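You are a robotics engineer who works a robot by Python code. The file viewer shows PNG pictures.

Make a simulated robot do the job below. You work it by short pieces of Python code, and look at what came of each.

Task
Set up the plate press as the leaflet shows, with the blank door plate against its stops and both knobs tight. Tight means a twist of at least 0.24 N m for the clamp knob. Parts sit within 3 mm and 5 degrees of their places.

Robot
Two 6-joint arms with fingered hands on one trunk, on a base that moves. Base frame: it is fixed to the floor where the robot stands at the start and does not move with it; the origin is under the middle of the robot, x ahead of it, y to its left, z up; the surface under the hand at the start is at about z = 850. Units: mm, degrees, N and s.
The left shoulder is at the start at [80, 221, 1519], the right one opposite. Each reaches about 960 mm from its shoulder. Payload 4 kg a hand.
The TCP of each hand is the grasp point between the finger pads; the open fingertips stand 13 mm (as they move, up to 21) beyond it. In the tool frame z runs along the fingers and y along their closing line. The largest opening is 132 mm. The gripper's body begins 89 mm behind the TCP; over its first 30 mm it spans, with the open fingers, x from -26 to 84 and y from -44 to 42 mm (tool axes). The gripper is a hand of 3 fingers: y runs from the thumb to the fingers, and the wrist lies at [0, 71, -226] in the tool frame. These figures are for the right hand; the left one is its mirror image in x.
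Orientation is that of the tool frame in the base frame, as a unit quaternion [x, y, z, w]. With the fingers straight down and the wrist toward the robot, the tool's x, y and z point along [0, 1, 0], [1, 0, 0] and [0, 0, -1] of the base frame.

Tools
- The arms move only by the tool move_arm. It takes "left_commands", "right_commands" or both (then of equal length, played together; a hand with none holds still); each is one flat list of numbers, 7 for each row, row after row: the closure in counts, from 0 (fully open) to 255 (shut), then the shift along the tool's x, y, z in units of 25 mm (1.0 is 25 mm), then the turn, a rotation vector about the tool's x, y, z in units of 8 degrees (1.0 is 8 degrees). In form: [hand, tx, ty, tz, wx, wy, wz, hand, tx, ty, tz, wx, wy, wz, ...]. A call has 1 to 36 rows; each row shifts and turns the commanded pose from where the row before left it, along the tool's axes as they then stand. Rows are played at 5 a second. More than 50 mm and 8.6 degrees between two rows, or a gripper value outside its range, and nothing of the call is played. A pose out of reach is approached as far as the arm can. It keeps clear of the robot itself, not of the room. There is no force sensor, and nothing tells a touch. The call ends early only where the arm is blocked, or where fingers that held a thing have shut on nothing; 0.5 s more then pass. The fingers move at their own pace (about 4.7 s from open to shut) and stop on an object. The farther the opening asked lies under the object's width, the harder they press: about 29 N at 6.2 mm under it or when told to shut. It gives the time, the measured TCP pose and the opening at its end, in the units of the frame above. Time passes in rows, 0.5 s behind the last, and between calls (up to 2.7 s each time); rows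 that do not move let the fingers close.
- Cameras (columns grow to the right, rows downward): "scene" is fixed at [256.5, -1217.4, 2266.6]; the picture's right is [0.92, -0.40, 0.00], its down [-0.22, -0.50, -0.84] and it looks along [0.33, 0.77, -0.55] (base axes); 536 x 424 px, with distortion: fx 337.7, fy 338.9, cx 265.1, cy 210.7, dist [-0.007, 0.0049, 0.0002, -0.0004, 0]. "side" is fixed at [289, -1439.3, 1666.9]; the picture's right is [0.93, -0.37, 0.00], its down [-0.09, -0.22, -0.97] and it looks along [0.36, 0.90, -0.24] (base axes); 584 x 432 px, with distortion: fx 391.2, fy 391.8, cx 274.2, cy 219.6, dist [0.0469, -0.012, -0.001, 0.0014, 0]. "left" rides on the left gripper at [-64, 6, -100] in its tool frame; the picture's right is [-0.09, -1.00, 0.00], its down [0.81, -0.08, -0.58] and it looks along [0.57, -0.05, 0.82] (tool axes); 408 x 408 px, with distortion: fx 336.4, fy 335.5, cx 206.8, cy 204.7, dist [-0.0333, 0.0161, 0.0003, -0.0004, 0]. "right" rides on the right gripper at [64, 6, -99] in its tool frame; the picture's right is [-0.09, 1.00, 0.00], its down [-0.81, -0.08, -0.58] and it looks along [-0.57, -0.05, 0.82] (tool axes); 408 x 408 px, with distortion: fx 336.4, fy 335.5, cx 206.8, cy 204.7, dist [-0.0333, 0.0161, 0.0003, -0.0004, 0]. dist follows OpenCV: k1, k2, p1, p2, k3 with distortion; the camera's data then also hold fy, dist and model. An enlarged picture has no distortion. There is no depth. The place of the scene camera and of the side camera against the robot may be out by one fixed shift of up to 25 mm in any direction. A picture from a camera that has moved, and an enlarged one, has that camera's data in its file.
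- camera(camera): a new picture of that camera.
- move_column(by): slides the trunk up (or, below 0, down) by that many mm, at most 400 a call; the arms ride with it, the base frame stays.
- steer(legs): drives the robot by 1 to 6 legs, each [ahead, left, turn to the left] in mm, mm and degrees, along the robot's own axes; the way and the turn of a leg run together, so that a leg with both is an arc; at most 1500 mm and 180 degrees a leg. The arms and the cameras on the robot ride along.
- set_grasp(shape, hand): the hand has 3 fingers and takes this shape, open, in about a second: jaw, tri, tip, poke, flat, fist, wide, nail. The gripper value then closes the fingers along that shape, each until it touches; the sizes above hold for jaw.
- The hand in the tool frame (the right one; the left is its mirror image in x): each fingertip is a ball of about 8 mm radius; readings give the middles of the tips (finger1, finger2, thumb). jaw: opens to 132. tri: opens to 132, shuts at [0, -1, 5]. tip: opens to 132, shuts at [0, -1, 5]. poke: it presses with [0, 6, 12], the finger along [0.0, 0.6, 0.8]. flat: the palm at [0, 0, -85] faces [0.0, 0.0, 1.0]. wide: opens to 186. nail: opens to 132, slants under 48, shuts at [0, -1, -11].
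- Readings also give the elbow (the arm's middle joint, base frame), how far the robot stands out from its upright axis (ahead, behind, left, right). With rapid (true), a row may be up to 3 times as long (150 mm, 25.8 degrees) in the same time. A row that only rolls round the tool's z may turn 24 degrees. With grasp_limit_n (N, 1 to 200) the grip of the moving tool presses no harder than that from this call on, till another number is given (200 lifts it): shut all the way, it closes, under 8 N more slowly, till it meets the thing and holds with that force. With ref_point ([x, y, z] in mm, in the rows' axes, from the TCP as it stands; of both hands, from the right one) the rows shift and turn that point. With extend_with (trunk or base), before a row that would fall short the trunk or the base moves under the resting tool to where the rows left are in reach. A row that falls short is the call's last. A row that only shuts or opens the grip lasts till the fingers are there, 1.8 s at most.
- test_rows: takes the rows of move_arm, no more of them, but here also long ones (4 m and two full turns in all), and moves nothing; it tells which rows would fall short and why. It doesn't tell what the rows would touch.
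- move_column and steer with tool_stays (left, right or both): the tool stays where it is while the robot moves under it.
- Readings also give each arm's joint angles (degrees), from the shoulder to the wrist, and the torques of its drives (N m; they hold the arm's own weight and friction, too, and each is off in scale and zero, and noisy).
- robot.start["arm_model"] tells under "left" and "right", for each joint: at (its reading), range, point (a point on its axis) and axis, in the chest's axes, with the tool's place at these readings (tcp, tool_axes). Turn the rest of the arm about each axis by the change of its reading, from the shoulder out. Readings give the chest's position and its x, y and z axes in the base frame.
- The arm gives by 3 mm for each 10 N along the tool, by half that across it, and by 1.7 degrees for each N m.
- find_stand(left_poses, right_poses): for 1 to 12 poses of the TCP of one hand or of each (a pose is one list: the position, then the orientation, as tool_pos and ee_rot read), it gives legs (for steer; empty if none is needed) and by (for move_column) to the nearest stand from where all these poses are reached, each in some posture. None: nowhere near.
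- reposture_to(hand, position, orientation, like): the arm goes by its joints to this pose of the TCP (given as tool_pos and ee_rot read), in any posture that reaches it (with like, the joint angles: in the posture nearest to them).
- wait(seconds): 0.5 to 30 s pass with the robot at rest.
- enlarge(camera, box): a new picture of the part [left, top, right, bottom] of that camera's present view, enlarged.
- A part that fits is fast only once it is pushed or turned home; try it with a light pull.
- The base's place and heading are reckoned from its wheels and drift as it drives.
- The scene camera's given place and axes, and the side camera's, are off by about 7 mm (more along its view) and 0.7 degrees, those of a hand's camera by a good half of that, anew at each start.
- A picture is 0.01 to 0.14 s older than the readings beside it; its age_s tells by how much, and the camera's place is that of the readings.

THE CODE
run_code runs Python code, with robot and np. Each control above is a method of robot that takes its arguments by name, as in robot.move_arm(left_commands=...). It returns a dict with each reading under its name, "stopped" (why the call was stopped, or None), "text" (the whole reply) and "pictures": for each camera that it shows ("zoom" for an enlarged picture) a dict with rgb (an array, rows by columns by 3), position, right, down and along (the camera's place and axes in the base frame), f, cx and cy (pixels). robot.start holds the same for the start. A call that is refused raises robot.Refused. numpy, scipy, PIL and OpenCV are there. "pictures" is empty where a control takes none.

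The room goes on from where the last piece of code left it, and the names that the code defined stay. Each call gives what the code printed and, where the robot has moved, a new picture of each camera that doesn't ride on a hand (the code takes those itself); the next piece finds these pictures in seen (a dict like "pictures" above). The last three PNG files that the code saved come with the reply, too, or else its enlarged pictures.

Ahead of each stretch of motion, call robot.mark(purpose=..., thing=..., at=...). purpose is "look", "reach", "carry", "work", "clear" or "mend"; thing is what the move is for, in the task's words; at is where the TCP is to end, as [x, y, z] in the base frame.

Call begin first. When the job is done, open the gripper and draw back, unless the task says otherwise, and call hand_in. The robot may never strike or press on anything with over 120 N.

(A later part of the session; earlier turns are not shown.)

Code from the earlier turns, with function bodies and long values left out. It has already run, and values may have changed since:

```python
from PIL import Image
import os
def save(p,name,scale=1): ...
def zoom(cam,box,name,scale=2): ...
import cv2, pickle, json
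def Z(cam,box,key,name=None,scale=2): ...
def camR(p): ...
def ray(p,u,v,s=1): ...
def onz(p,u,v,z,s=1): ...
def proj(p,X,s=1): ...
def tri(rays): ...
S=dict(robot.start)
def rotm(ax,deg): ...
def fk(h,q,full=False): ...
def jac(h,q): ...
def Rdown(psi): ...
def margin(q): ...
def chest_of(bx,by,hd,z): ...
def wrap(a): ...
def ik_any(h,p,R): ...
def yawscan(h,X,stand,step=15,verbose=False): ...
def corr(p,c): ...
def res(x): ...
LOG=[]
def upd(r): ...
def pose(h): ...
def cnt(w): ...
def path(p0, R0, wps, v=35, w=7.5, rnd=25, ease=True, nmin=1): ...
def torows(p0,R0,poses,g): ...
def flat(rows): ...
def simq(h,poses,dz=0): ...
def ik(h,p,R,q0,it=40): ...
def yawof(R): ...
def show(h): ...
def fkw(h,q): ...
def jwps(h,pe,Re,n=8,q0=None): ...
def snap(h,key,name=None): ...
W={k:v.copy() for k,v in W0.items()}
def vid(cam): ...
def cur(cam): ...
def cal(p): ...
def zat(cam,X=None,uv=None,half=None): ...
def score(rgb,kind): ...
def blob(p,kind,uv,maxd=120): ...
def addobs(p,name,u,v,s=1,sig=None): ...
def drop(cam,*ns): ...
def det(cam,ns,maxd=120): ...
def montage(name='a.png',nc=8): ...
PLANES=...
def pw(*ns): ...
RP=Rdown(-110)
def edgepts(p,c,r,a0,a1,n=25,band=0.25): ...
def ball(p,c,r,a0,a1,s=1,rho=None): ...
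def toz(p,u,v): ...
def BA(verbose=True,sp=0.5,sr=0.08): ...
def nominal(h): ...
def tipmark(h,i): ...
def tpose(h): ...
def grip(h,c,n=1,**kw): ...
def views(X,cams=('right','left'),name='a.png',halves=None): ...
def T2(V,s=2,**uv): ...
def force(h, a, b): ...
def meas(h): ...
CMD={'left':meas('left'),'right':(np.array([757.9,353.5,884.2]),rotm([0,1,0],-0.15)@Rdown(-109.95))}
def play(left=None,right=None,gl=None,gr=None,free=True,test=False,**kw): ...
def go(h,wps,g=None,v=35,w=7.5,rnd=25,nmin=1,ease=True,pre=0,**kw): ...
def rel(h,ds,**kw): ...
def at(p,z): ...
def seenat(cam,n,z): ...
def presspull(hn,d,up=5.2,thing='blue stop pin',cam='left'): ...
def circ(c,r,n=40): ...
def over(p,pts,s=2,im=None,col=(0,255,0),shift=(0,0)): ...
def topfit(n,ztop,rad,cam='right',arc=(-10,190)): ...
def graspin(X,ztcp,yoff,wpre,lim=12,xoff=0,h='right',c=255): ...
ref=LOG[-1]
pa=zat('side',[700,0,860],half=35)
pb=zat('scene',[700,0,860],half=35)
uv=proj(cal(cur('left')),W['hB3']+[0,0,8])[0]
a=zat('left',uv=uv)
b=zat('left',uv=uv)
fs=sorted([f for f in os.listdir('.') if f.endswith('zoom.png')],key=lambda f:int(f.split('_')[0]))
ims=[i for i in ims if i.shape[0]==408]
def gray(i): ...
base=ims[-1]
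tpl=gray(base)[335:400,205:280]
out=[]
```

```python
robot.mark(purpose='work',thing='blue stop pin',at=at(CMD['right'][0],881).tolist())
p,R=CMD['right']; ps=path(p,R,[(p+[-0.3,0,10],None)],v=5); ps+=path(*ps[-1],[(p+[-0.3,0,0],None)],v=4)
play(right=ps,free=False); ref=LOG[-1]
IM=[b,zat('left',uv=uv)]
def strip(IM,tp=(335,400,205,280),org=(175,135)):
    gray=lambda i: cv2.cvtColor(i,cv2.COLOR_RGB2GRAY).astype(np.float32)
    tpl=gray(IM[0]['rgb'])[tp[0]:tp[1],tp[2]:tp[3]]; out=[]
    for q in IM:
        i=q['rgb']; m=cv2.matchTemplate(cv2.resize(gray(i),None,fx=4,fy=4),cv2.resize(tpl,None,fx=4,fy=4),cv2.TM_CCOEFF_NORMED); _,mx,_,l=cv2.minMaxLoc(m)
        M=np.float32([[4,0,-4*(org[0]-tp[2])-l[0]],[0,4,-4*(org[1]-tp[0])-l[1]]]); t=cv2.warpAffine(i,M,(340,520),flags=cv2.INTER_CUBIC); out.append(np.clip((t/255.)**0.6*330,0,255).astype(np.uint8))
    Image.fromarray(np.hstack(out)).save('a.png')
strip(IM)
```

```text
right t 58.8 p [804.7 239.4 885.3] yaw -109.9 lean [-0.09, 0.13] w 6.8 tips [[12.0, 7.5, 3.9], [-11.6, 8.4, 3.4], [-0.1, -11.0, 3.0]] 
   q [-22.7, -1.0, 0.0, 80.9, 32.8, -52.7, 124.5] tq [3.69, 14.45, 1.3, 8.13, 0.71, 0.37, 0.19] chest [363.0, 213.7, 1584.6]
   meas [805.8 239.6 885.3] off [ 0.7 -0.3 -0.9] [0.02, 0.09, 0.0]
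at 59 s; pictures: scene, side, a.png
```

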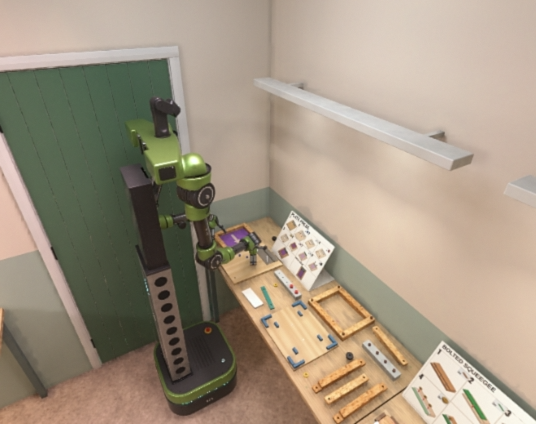

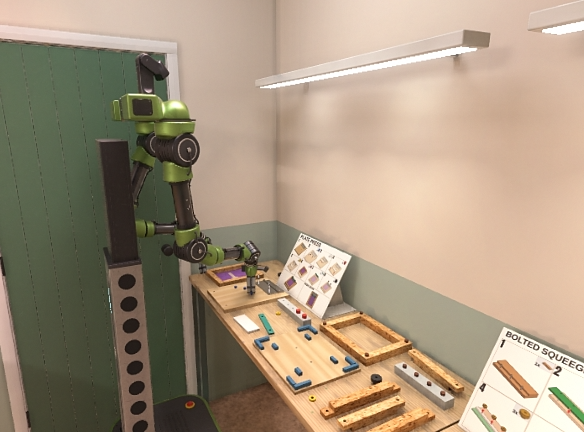

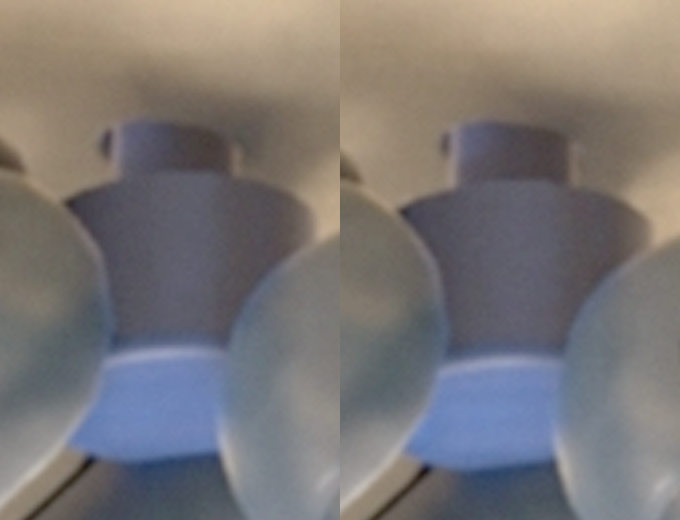

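```python
rel('right',[[-0.3,0,-4],[-0.3,0,-10.5]],v=3,free=False); print('F',force('right',ref,LOG[-1]))
IM.append(zat('left',uv=uv)); strip(IM)
```

```text
right t 60.2 p [805.6 240.8 880.6] yaw -109.9 lean [0.04, 0.23] w 5.5 tips [[11.9, 7.7, 3.8], [-11.5, 8.9, 4.6], [0.5, -9.9, 2.8]] 
   q [-22.8, -0.5, 0.0, 79.5, 33.2, -51.8, 123.9] tq [0.92, 8.78, 0.79, 1.46, 0.53, 0.76, 0.2] chest [360.4, 212.6, 1584.0]
   meas [805.4 240.5 880.8] off [0.5 0.6 5.1] [0.11, -0.07, 0.03]
F [-4.2 -7.9 25.2]
at 60 s; pictures: scene, side, a.png
```

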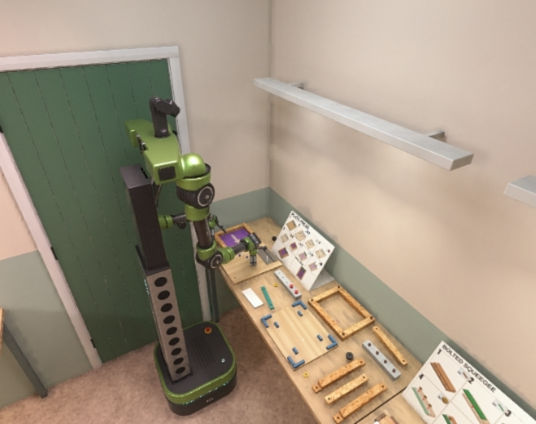

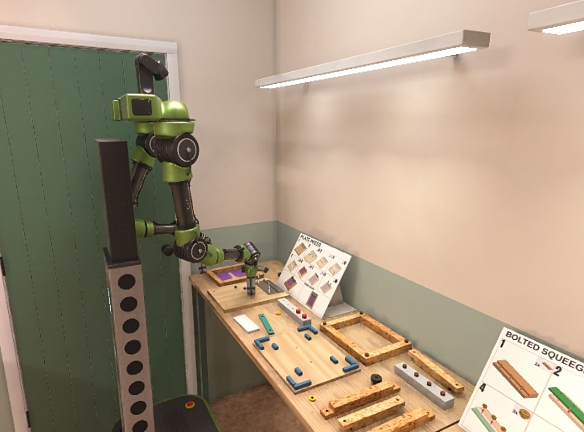

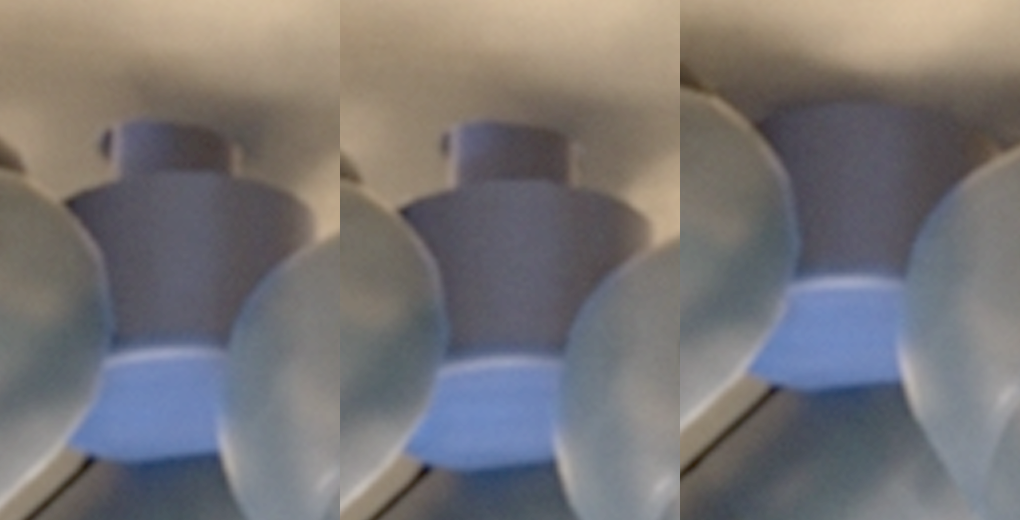

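```python
rel('right',[[0,0,8.2]],v=4,free=False); print('F',force('right',ref,LOG[-1]))
IM.append(zat('left',uv=uv)); strip(IM)
```

```text
right t 61.9 p [804.6 240.  884.7] yaw -109.9 lean [-0.09, 0.13] w 4.8 tips [[11.9, 7.7, 3.8], [-11.8, 9.1, 4.4], [0.5, -9.9, 2.8]] 
   q [-22.8, -0.9, 0.0, 80.5, 32.9, -52.3, 124.3] tq [3.19, 14.29, 0.72, 8.7, 0.84, 0.3, 0.3] chest [361.7, 211.6, 1585.1]
   meas [804.8 239.6 884.2] off [-0.  -0.3  0.3] [0.07, 0.03, -0.0]
F [ 0.8 -0.1 -1.4]
at 62 s; pictures: scene, side, a.png
```

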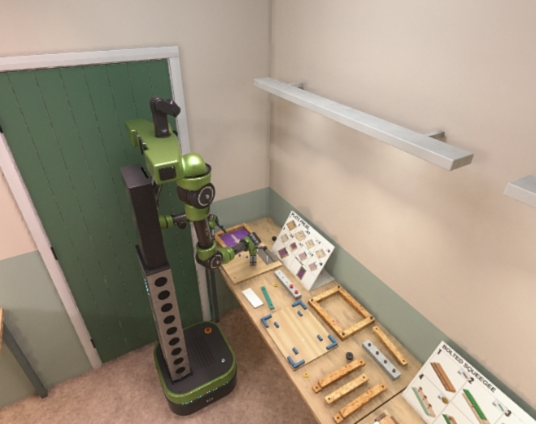

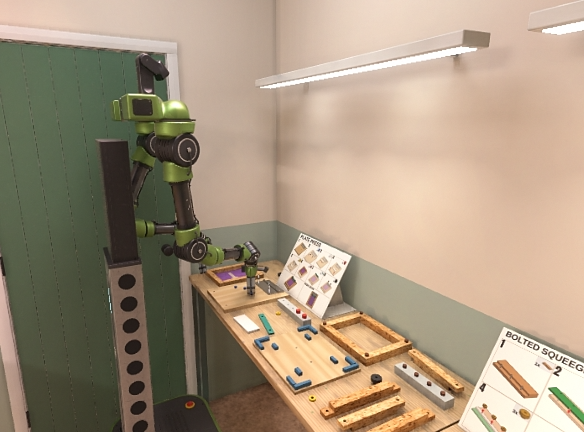

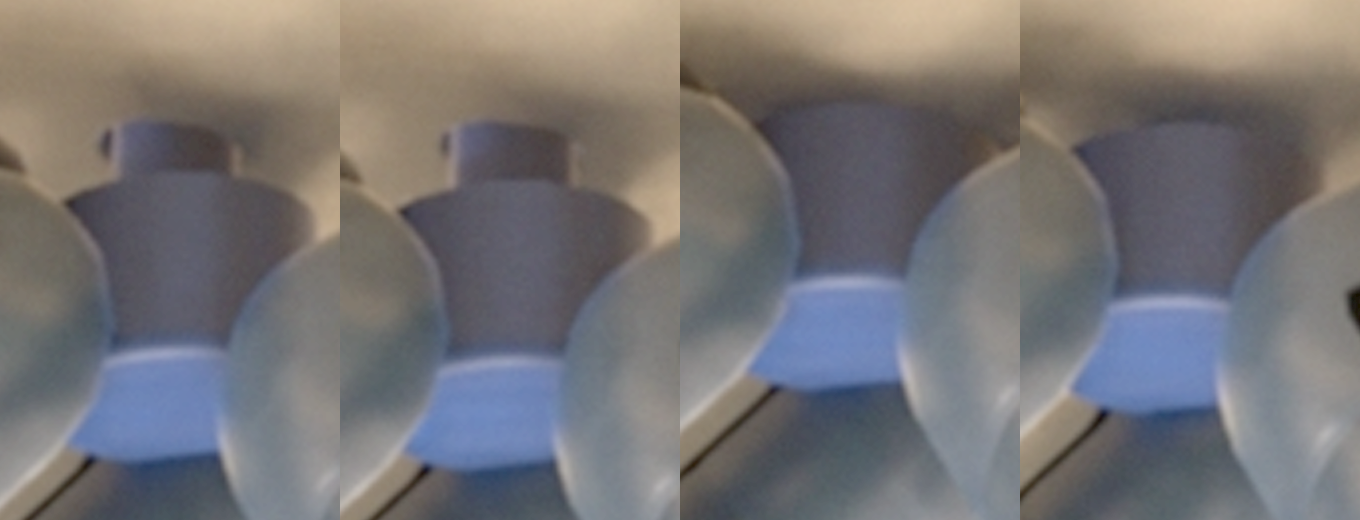

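```python
pg=CMD['right'][0].copy(); R=CMD['right'][1]; sh=21.5*RP[:,1]
robot.mark(purpose='work',thing='blue stop pin',at=at(pg+sh,890).tolist())
go('right',[(at(pg,897),None),(at(pg+sh,897),None),(at(pg+sh,893),None)],g=cnt(14),v=10,rnd=4,pre=1,free=False); ref=LOG[-1]
IM=[IM[0],IM[2],zat('left',uv=uv)]; strip(IM); save(IM[-1],'b.png',2)
```

```text
right t 64.6 p [798.1 222.  893.6] yaw -109.9 lean [-0.09, 0.13] w 14.5 tips [[12.3, 14.9, 4.6], [-11.3, 15.7, 5.6], [-0.4, -16.4, 3.5]] 
   q [-20.5, -3.6, 0.0, 85.0, 33.2, -55.1, 123.2] tq [2.26, 12.66, 1.27, 8.57, 0.61, 0.39, 0.37] chest [361.7, 211.8, 1585.1]
   meas [798.4 221.4 893.2] off [0.9 1.6 0.2] [-0.01, 0.02, 0.04]
at 65 s; pictures: scene, side, a.png, b.png
```

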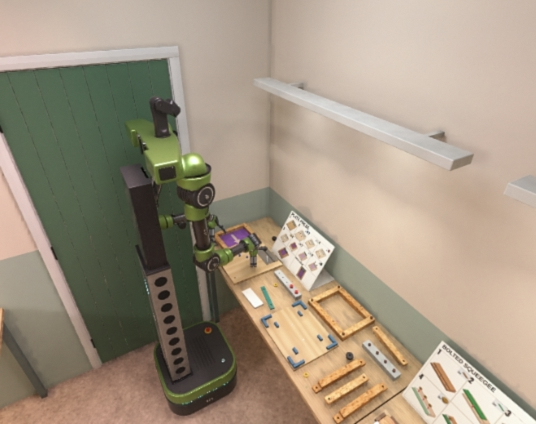

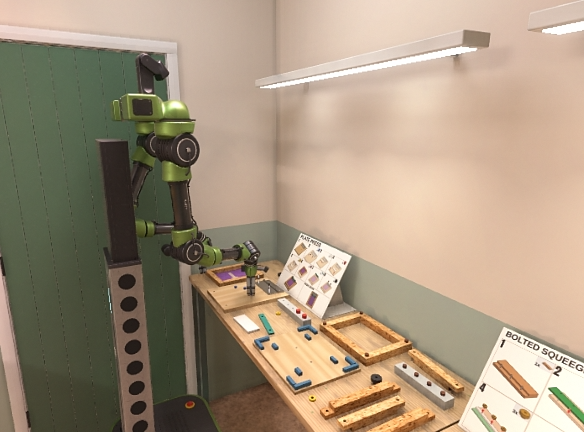

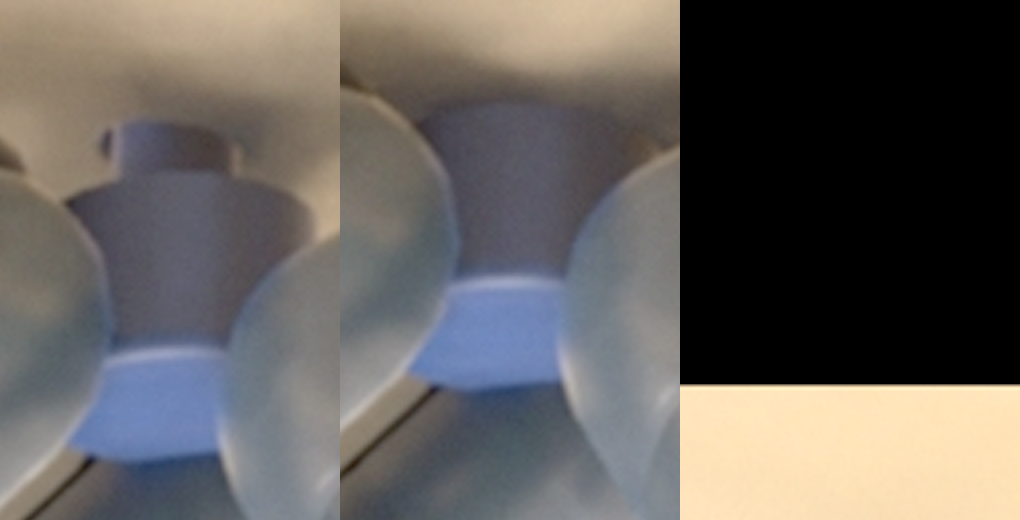

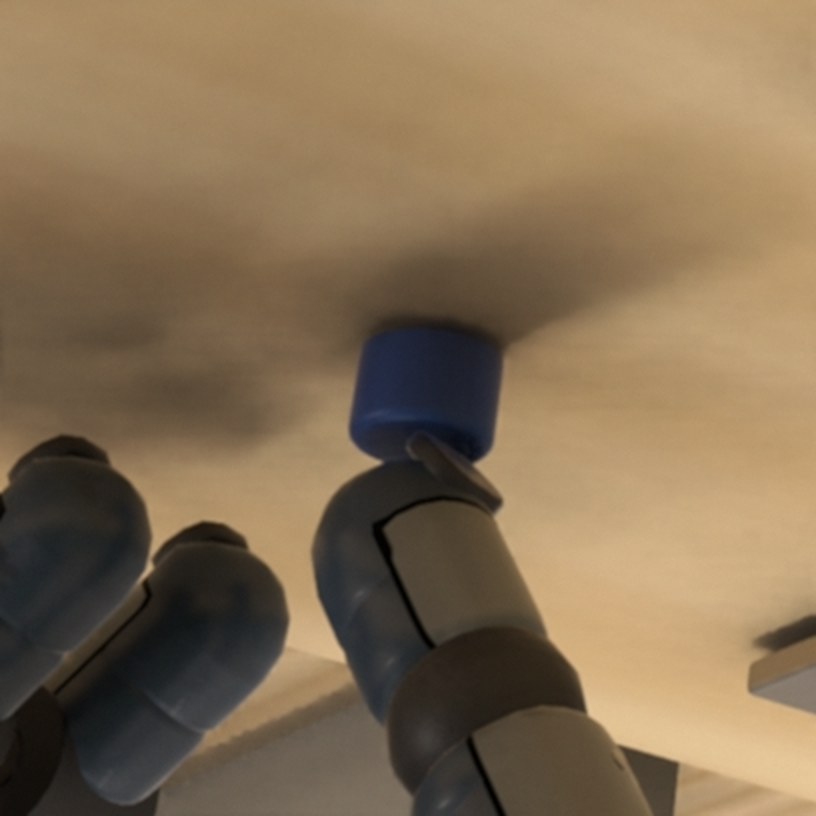

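```python
rel('right',[[-0.3,-0.8,-2],[-0.3,-0.8,-9.5]],v=3,free=False); print('F',force('right',ref,LOG[-1]))
IM.append(zat('left',uv=uv)); strip(IM,tp=(300,360,360,400)); save(IM[-1],'b.png',2)
```

```text
right t 66.0 p [798.7 222.  890.9] yaw -110.0 lean [0.33, 0.52] w 16.0 tips [[12.3, 14.9, 4.6], [-11.3, 15.7, 5.6], [0.2, -15.0, 2.9]] 
   q [-20.3, -3.5, 0.0, 84.2, 34.1, -54.2, 122.1] tq [5.37, 5.46, 0.74, 2.06, -0.96, -0.35, -0.13] chest [360.1, 214.1, 1584.6]
   meas [798.8 221.7 890.8] off [1.6 2.8 7.3] [0.5, -0.33, -0.03]
F [-1.2  4.5 15. ]
at 66 s; pictures: scene, side, a.png, b.png
```

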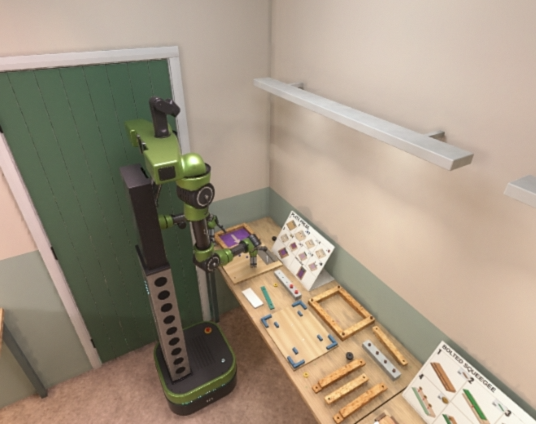

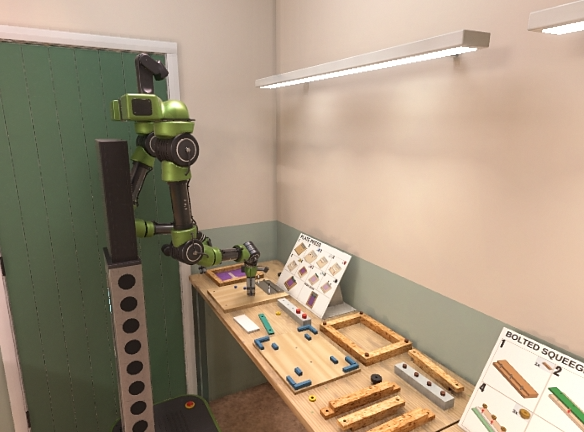

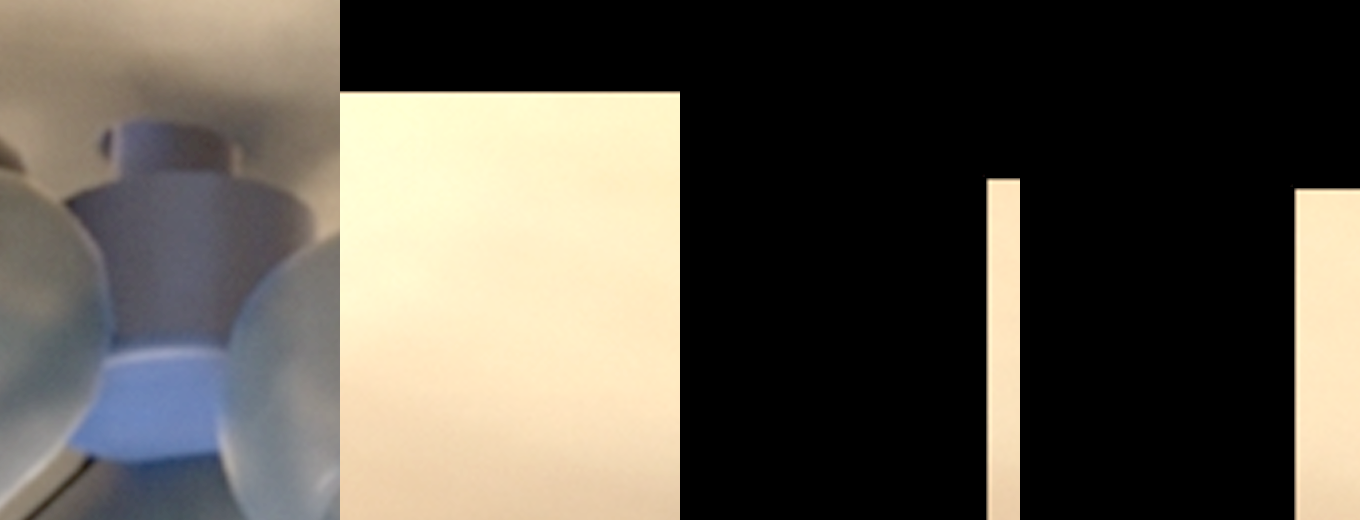

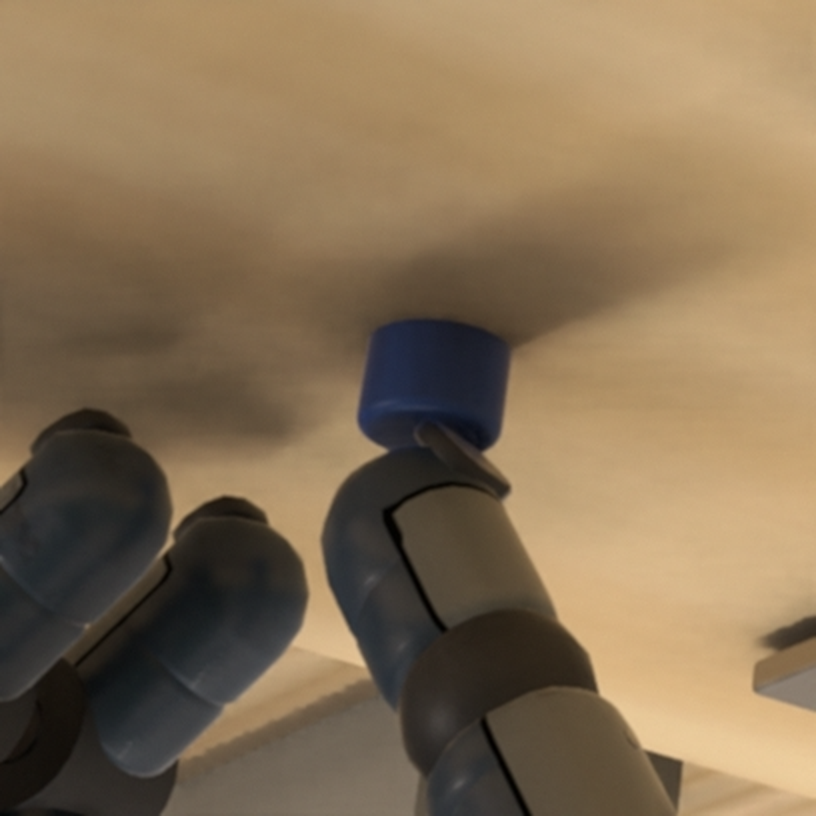

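```python
go('right',[(at(CMD['right'][0],896),None),(at(pg,896),None),(at(pg,882.3),None)],v=10,rnd=4,free=False); ref=LOG[-1]
IM=[IM[2],IM[3],zat('left',uv=uv)]; strip(IM,tp=(305,360,365,400)); save(IM[-1],'b.png',2)
```

```text
right t 67.7 p [805.8 240.5 882.1] yaw -110.0 lean [-0.21, 0.15] w 16.1 tips [[12.3, 14.9, 4.6], [-11.3, 15.7, 5.6], [0.0, -16.4, 3.4]] 
   q [-22.7, -0.6, 0.0, 80.0, 33.0, -52.2, 124.1] tq [2.0, 13.97, 0.62, 8.04, 0.6, 0.49, 0.3] chest [362.3, 213.2, 1584.7]
   meas [805.8 241.2 882.2] off [ 0.9  1.3 -0.1] [0.04, 0.12, -0.05]
at 68 s; pictures: scene, side, a.png, b.png
```

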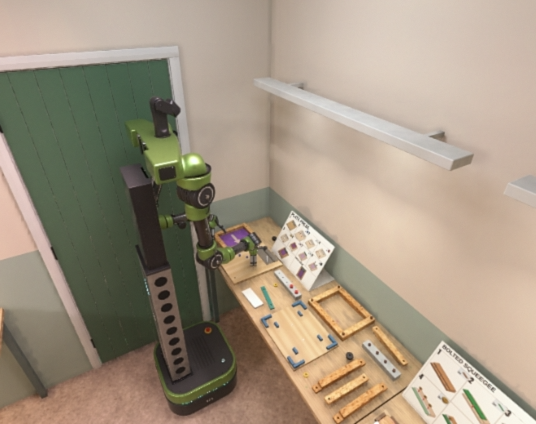

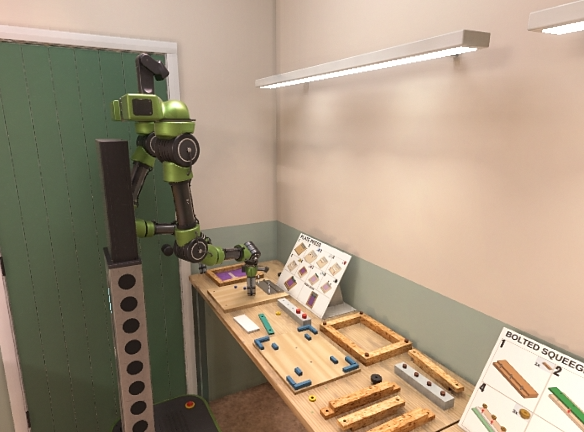

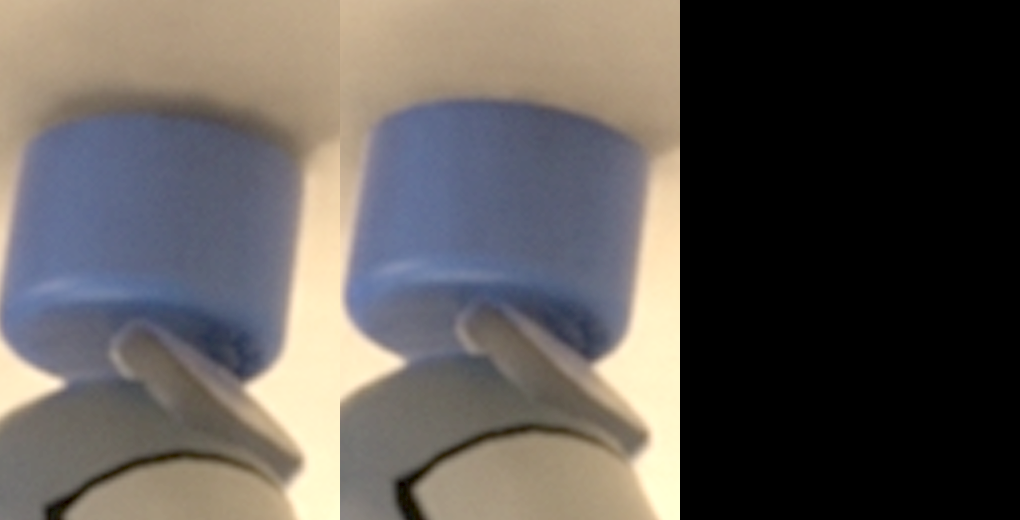

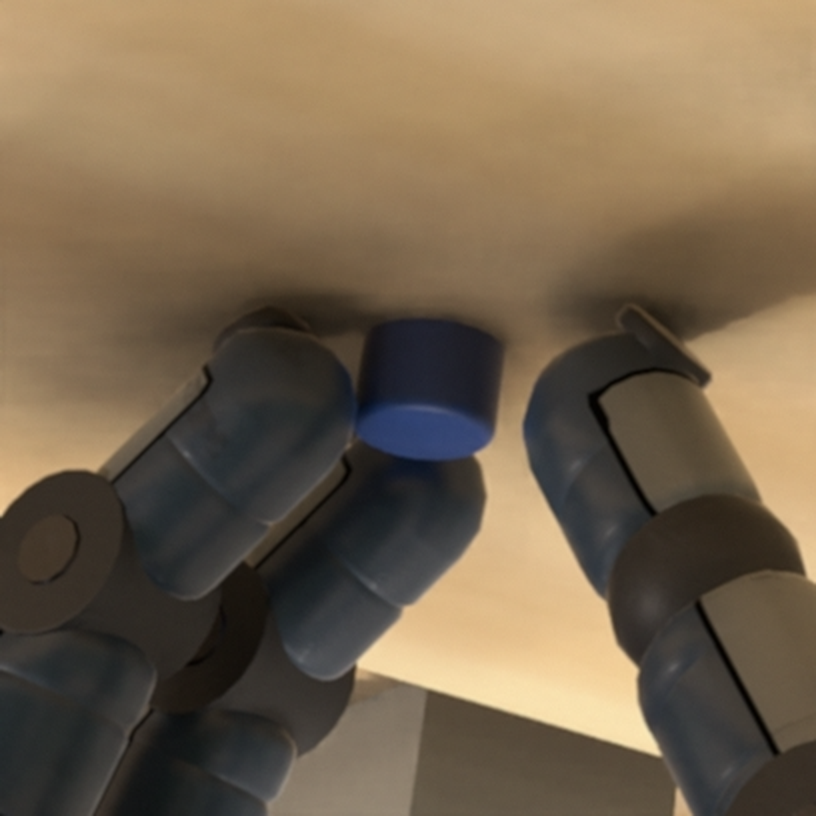

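```python
p,R=CMD['right']; q=(p+[0,0,-0.8],R)
play(right=[q,q,(p+[0,0,0.6],R),(p+[0,0,2],R)],gr=[cnt(14),255,255,255],free=False); print('F',force('right',ref,LOG[-1]))
IM=[b,IM[-1],zat('left',uv=uv)]; strip(IM)
```

```text
right t 69.8 p [805.9 241.4 885.7] yaw -110.0 lean [-0.07, 0.25] w 5.9 tips [[11.8, 5.8, 3.2], [-11.9, 11.2, 4.3], [-0.2, -3.2, -0.1]] 
   q [-22.8, -0.8, 0.0, 80.7, 32.8, -52.5, 124.5] tq [1.82, 11.7, 0.61, 6.72, 0.65, -0.05, 0.28] chest [361.8, 212.9, 1584.8]
   meas [805.5 241.1 886.2] off [0.6 1.2 1.9] [0.12, 0.0, -0.07]
F [1.6 0.3 2.3]
at 70 s; pictures: scene, side, a.png
```

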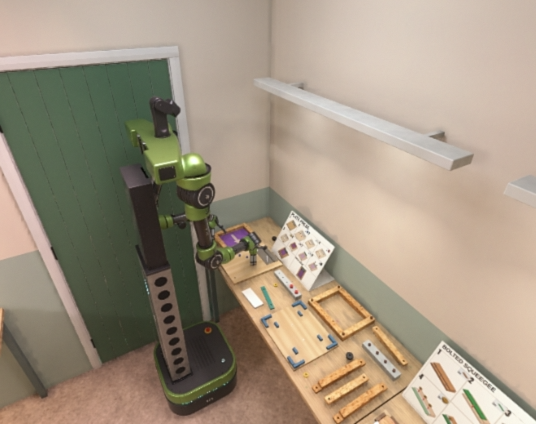

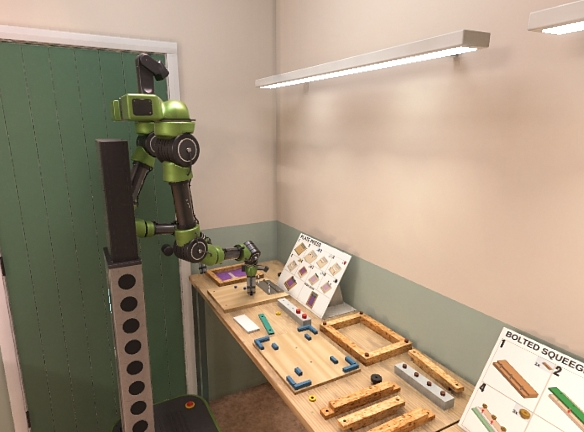

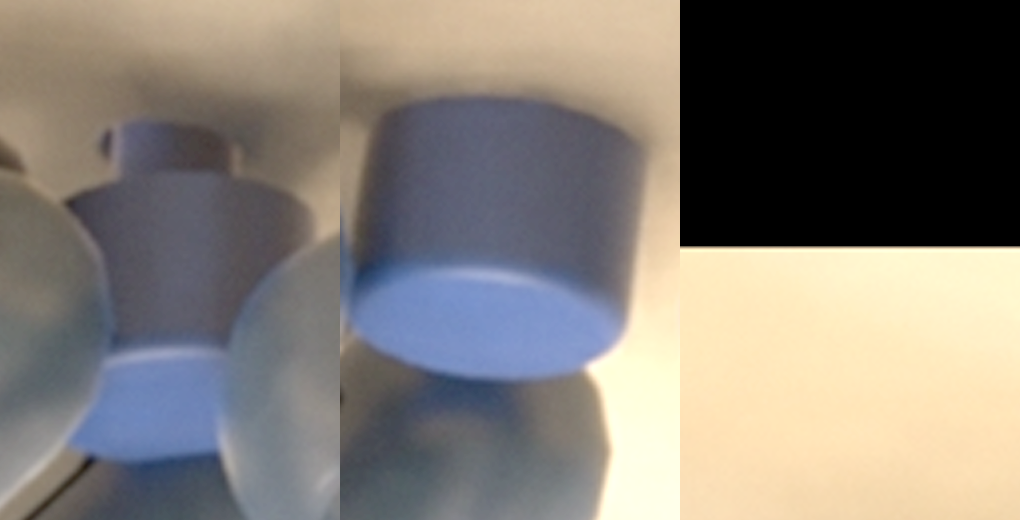

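```python
a=zat('left',W['hB2']*0.5+W['hB1']*0.5+[0,0,4]); 
Image.fromarray(cv2.resize(np.clip((np.hstack([a['rgb'],IM[-1]['rgb']])/255.)**0.7*280,0,255).astype(np.uint8),None,fx=2,fy=2,interpolation=cv2.INTER_CUBIC)).save('a.png')
W['pB2']=W['hB2']+[0,0,4.5];W['pB3']=W['hB3']+[0,0,4.5]
p=zat('side',W['hB2'],half=20); Image.fromarray(over(p,np.vstack([circ(W[n]+[0,0,z],7) for n in('hB1','hB2') for z in(0,9)]),3)).save('b.png')
```

```text
at 70 s; pictures: a.png, b.png
```

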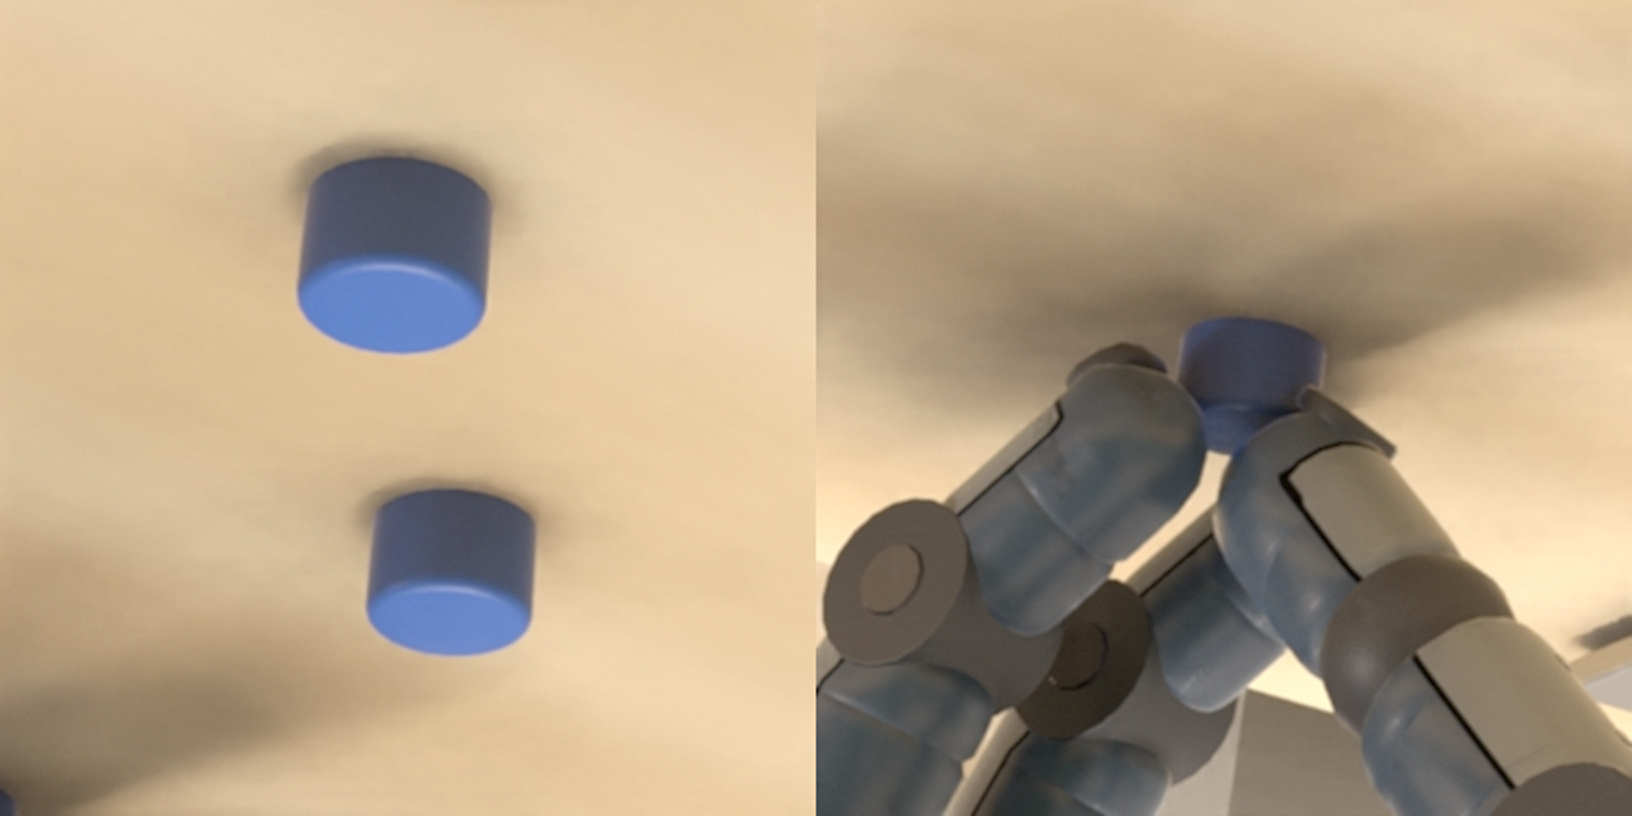

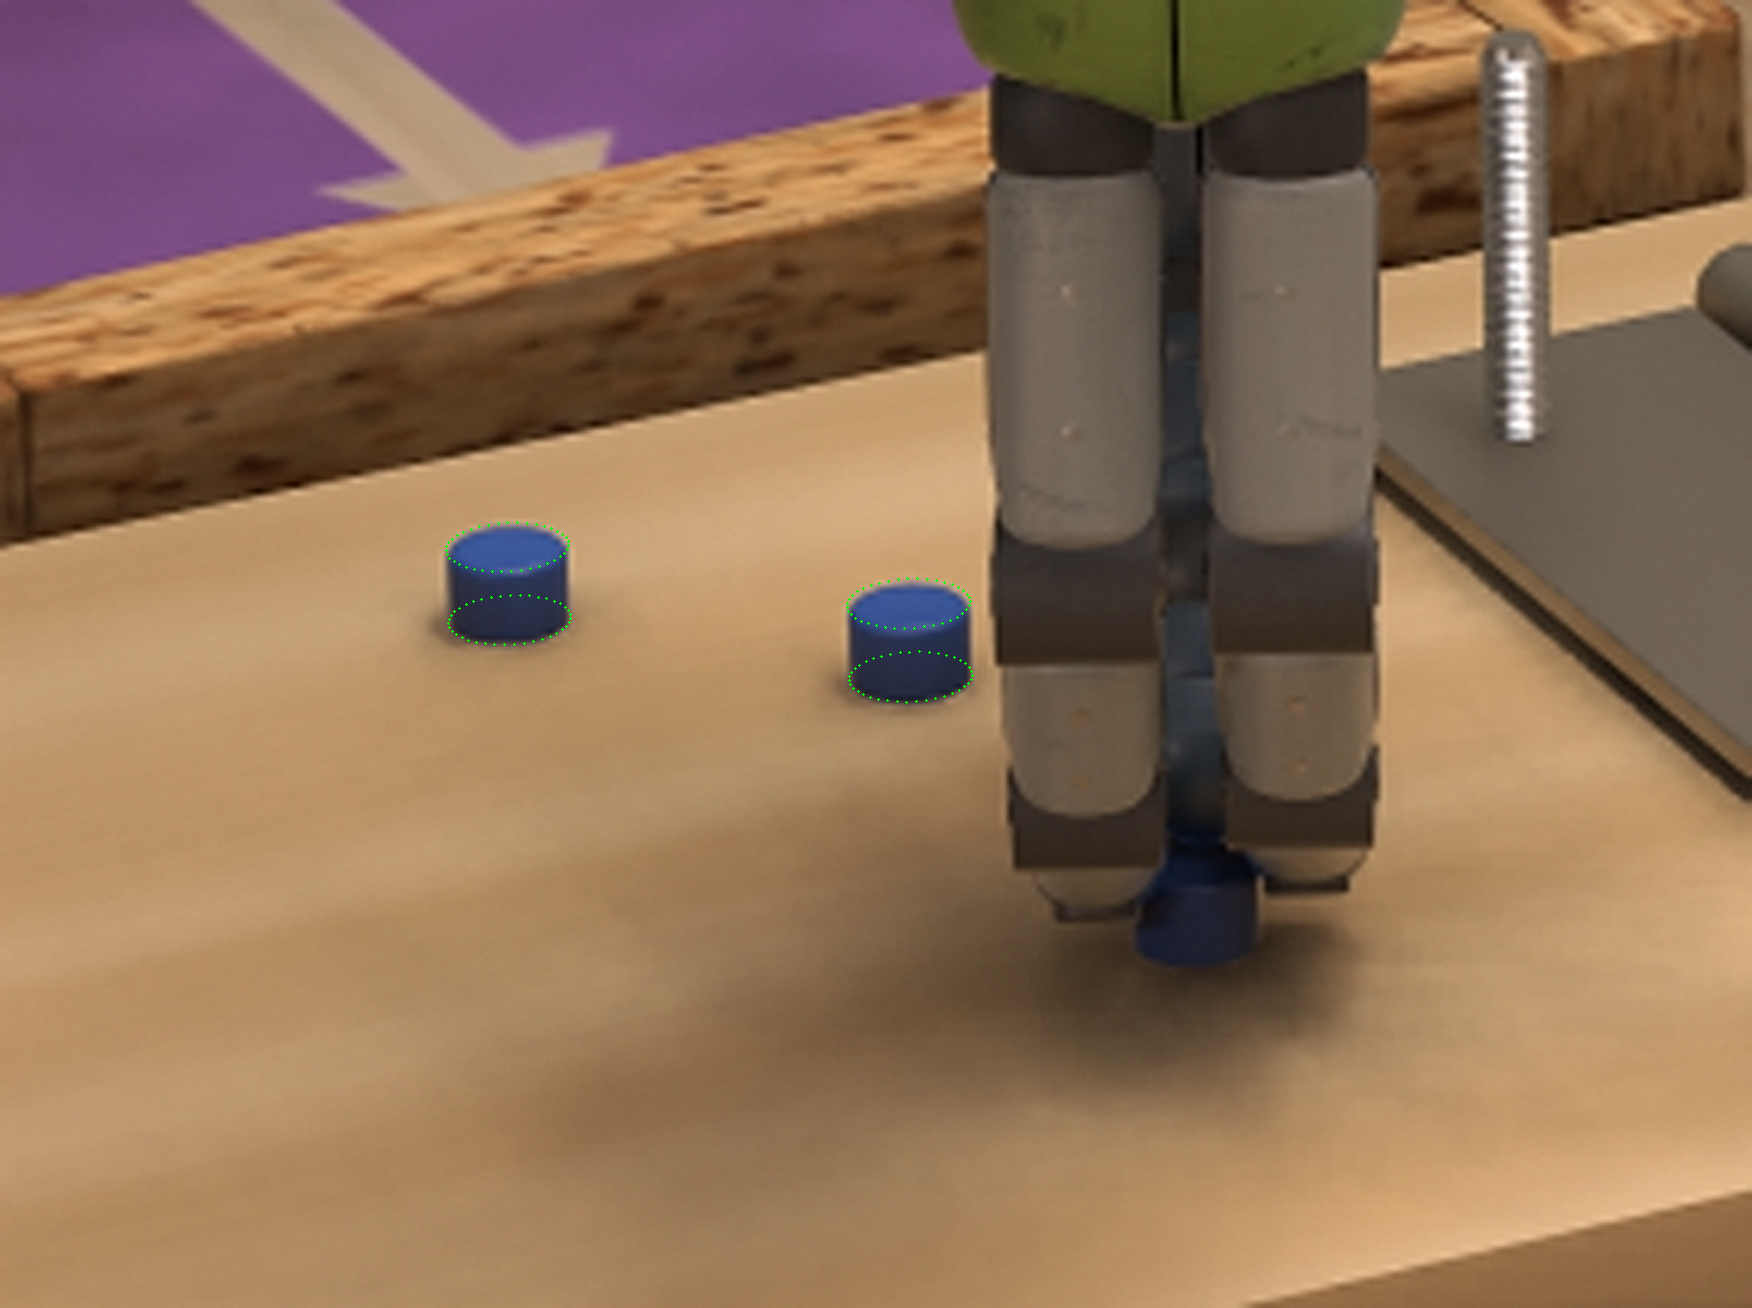

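```python
uv=proj(cal(cur('left')),W['hB2']*0.5+W['hB1']*0.5+[0,0,4])[0]; IM=[a]
for n in('hB2','hB1'):
    t=W[n]+18.5*RP[:,1]
    robot.mark(purpose='work',thing='blue stop pin',at=at(t,890).tolist())
    go('right',[(at(CMD['right'][0],904),None),(at(t,904),None),(at(t,893),None),(at(t,883.5),None)],g=cnt(14),v=[12,28,7,3],rnd=6,pre=int(n=='hB2'),free=False)
    IM.append(zat('left',uv=uv))
Image.fromarray(cv2.resize(np.clip((np.hstack([i['rgb'] for i in IM])/255.)**0.7*280,0,255).astype(np.uint8),None,fx=1.5,fy=1.5,interpolation=cv2.INTER_CUBIC)).save('a.png')
for n,ua,ub in(('pl1',(387,354),(394,331)),('pl4',(572,301),(520,271)),('pl3',(830,529),(723,513)),('pl2',(636,588),(592,580))):
    W.setdefault(n,np.array([720,70,862.])); addobs(pa,n,*ua,2,.0003);addobs(pb,n,*ub,2,.0003)
PLANES['pl']=['pl1','pl2','pl3','pl4']; BA(); pw('pl1','pl2','pl3','pl4','hB1','hB2','hB3','sp1','hRL','hRR','r1c','r2c')
```

```text
right t 73.3 p [788.2 303.2 890.2] yaw -110.0 lean [0.25, 0.77] w 14.5 tips [[11.6, 14.5, 5.6], [-11.8, 15.3, 5.5], [0.0, -14.3, 2.3]] 
   q [-31.8, 1.9, 0.0, 78.2, 28.5, -47.8, 134.2] tq [3.32, 6.93, -0.05, 0.78, -0.52, -0.2, -0.24] chest [359.8, 212.8, 1585.2]
   meas [789.1 303.  889.9] off [1.  3.7 6.4] [0.66, -0.29, -0.02]
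right t 76.1 p [750.8 336.  890.6] yaw -110.0 lean [0.27, 0.88] w 14.1 tips [[11.6, 14.5, 5.6], [-11.8, 15.3, 5.5], [0.0, -14.3, 2.3]] 
   q [-39.5, 0.9, 0.0, 79.4, 23.2, -44.5, 143.7] tq [3.65, 4.7, 0.94, 1.2, -0.48, -0.7, -0.01] chest [359.9, 212.9, 1585.2]
   meas [751.4 336.7 890.7] off [1.4 4.3 7.2] [0.73, -0.35, -0.02]
rms 0.51 bad []
{'scene': [-5.0, 1.37, -17.21, 0.17, 0.1, 0.17], 'side': [-10.79, -0.13, -3.92, 0.2, -0.38, 0.45], 'left': [-5.82, 1.88, -8.76, 0.2, -0.05, -0.14], 'right': [-1.2, -3.98, -4.03, -0.1, 0.17, -0.28]} {0: array([ 3.3,  0.7, -0. ])}
{'right@30.2': [-0.08, -0.1, -0.04, 0.0, -0.0, -0.01], 'left@48.2': [-0.12, -0.33, 0.13, 0.07, -0.04, 0.03], 'right@48.2': [-0.32, 0.5, -0.08, -0.04, -0.03, 0.01]}
pl1 [663.9  61.7 862.6]; pl2 [687.2 -75.7 862.6]; pl3 [740.3 -66.4 862.6]; pl4 [716.9  71.2 862.6]; hB1 [756.3 349.7 867.9]; hB2 [794.4 316.5 867.9]; hB3 [802.8 236.7 867.9]; sp1 [862.6  37.5 857.4]; hRL [645.2 346.2 867.9]; hRR [663.  177.1 867.9]; r1c [926.6 -35.1 886.9]; r2c [931.7 -84.8 886.9]
at 76 s; pictures: scene, side, a.png
```

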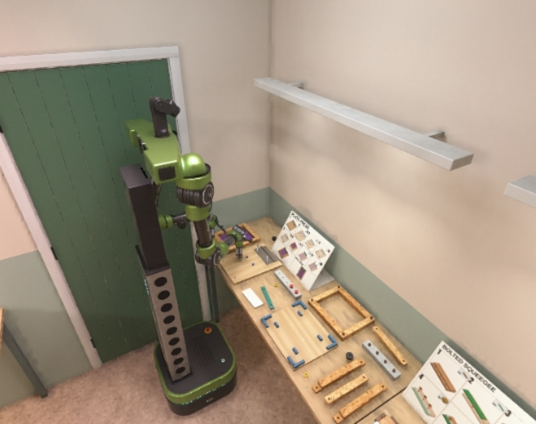

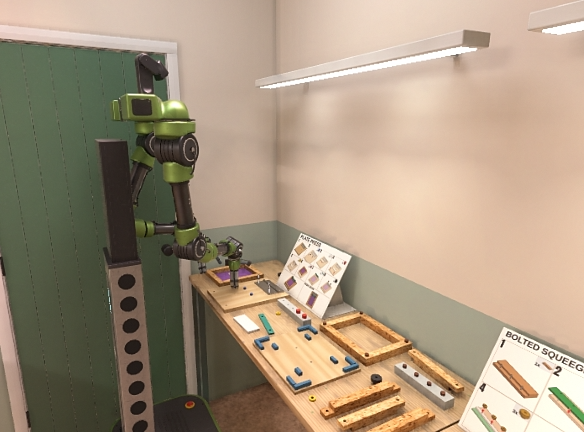

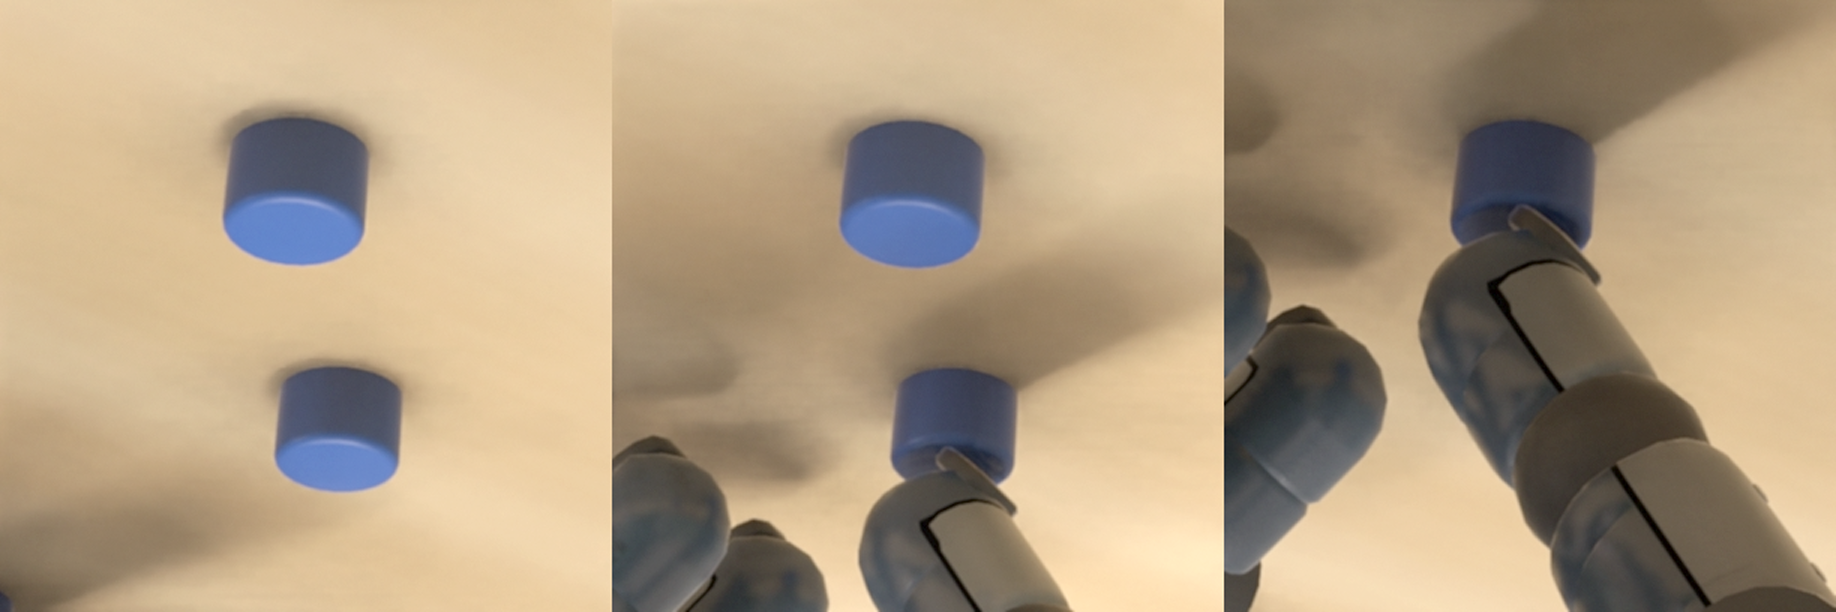

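```python
pc=np.mean([W[n] for n in PLANES['pl']],0); U=rotm([0,0,1],6.0)[:,0]; Vv=rotm([0,0,1],6.0)[:,1]
pt=(W['hB2']+W['hB3'])/2-34*U; print(pc,pt,W['hB1']-77*Vv)
def qat(h,p,R,dz=0):
    c=np.array(S['chest position'])+[0,0,dz];Rc=np.array(S['chest axes']).T
    return ik_any(h,Rc.T@(np.array(p)-c),Rc.T@R)
for p,psi in((at(pc,864),9.8),(at(pc,890),9.8),(at(pc,864)-15*Vv,9.8),(at(pc,864),-170.2),(at(pt,882),6),(at(pt,905),6),(at((pt+pc)/2,905),6),(at(pt,882),-174)):
    print(p,psi,qat('right',p,Rdown(psi)),qat('left',p,Rdown(psi)))
go('right',[(at(CMD['right'][0],910),None),(at(pc+[0,30,0],905),Rdown(-10)),(at(pc,864),Rdown(9.8))],test=True,w=8.2)
go('right',[(at(CMD['right'][0],910),None),(at(pc+[0,10,0],905),Rdown(-160)),(at(pc,864),Rdown(-170.2))],test=True,w=8.2)
```

```text
[702.1  -2.3 862.6] [764.8 273.  867.9] [764.4 273.1 867.9]
[702.1  -2.3 864. ] 9.8 [   3.9   -7.    82.8   -5.7 -115.7   -8.7] None
[702.1  -2.3 890. ] 9.8 [   3.9   -8.2   88.6   -6.  -120.2   -9.2] None
[703.6 -17.2 864. ] 9.8 [   6.6   -6.7   82.6   -7.7 -115.4  -11.6] None
[702.1  -2.3 864. ] -170.2 [ 10.3 -27.   98.3  16.9 -33.7 154.6] [-69.9  29.   34.3 -45.3 -59.9 -83.4]
[764.8 273.  882. ] 6 [ -31.    18.4   54.7   20.2 -108.1   30.8] [ -26.3   14.4   60.5   18.1 -111.    27.7]
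[764.8 273.  905. ] 6 [ -31.    16.7   61.3   20.9 -112.6   32.6] [ -26.3   12.9   66.5   18.7 -115.3   29.3]
[733.4 135.4 905. ] 6 [ -16.8    0.4   82.2   12.3 -121.1   19. ] [ -42.9   20.5   55.6   27.4 -105.9   43.8]
[764.8 273.  882. ] -174 [ -42.6   -1.6   80.4  -32.9  -52.2 -123.4] [ -37.4   -5.6   84.6  -30.8  -50.1 -128.2]
18 rows; right hand would fall short: row 13, 14, 15 (row 13: joint 5 at its end (1 is at the shoulder); short by 17.0 mm and 6.0 degrees; no clear posture reaches the last pose from here; it does with the base 100.0 mm ahead and 0.0 to the left; it does with the tool turned by [12.0, -9.0, 0.0] degrees about the base axes; with extend_with the robot looks for a place from which the rows are in reach)
right fingertips at the last pose, as now bent (base frame): [[715.0, 13.0, 857.0], [719.0, -11.0, 858.0], [688.0, -4.0, 860.0]]
14 rows; every row is in reach
right fingertips at the last pose, as now bent (base frame): [[689.0, -15.0, 858.0], [685.0, 8.0, 859.0], [716.0, 1.0, 860.0]]
at 76 s; pictures: scene, side
```

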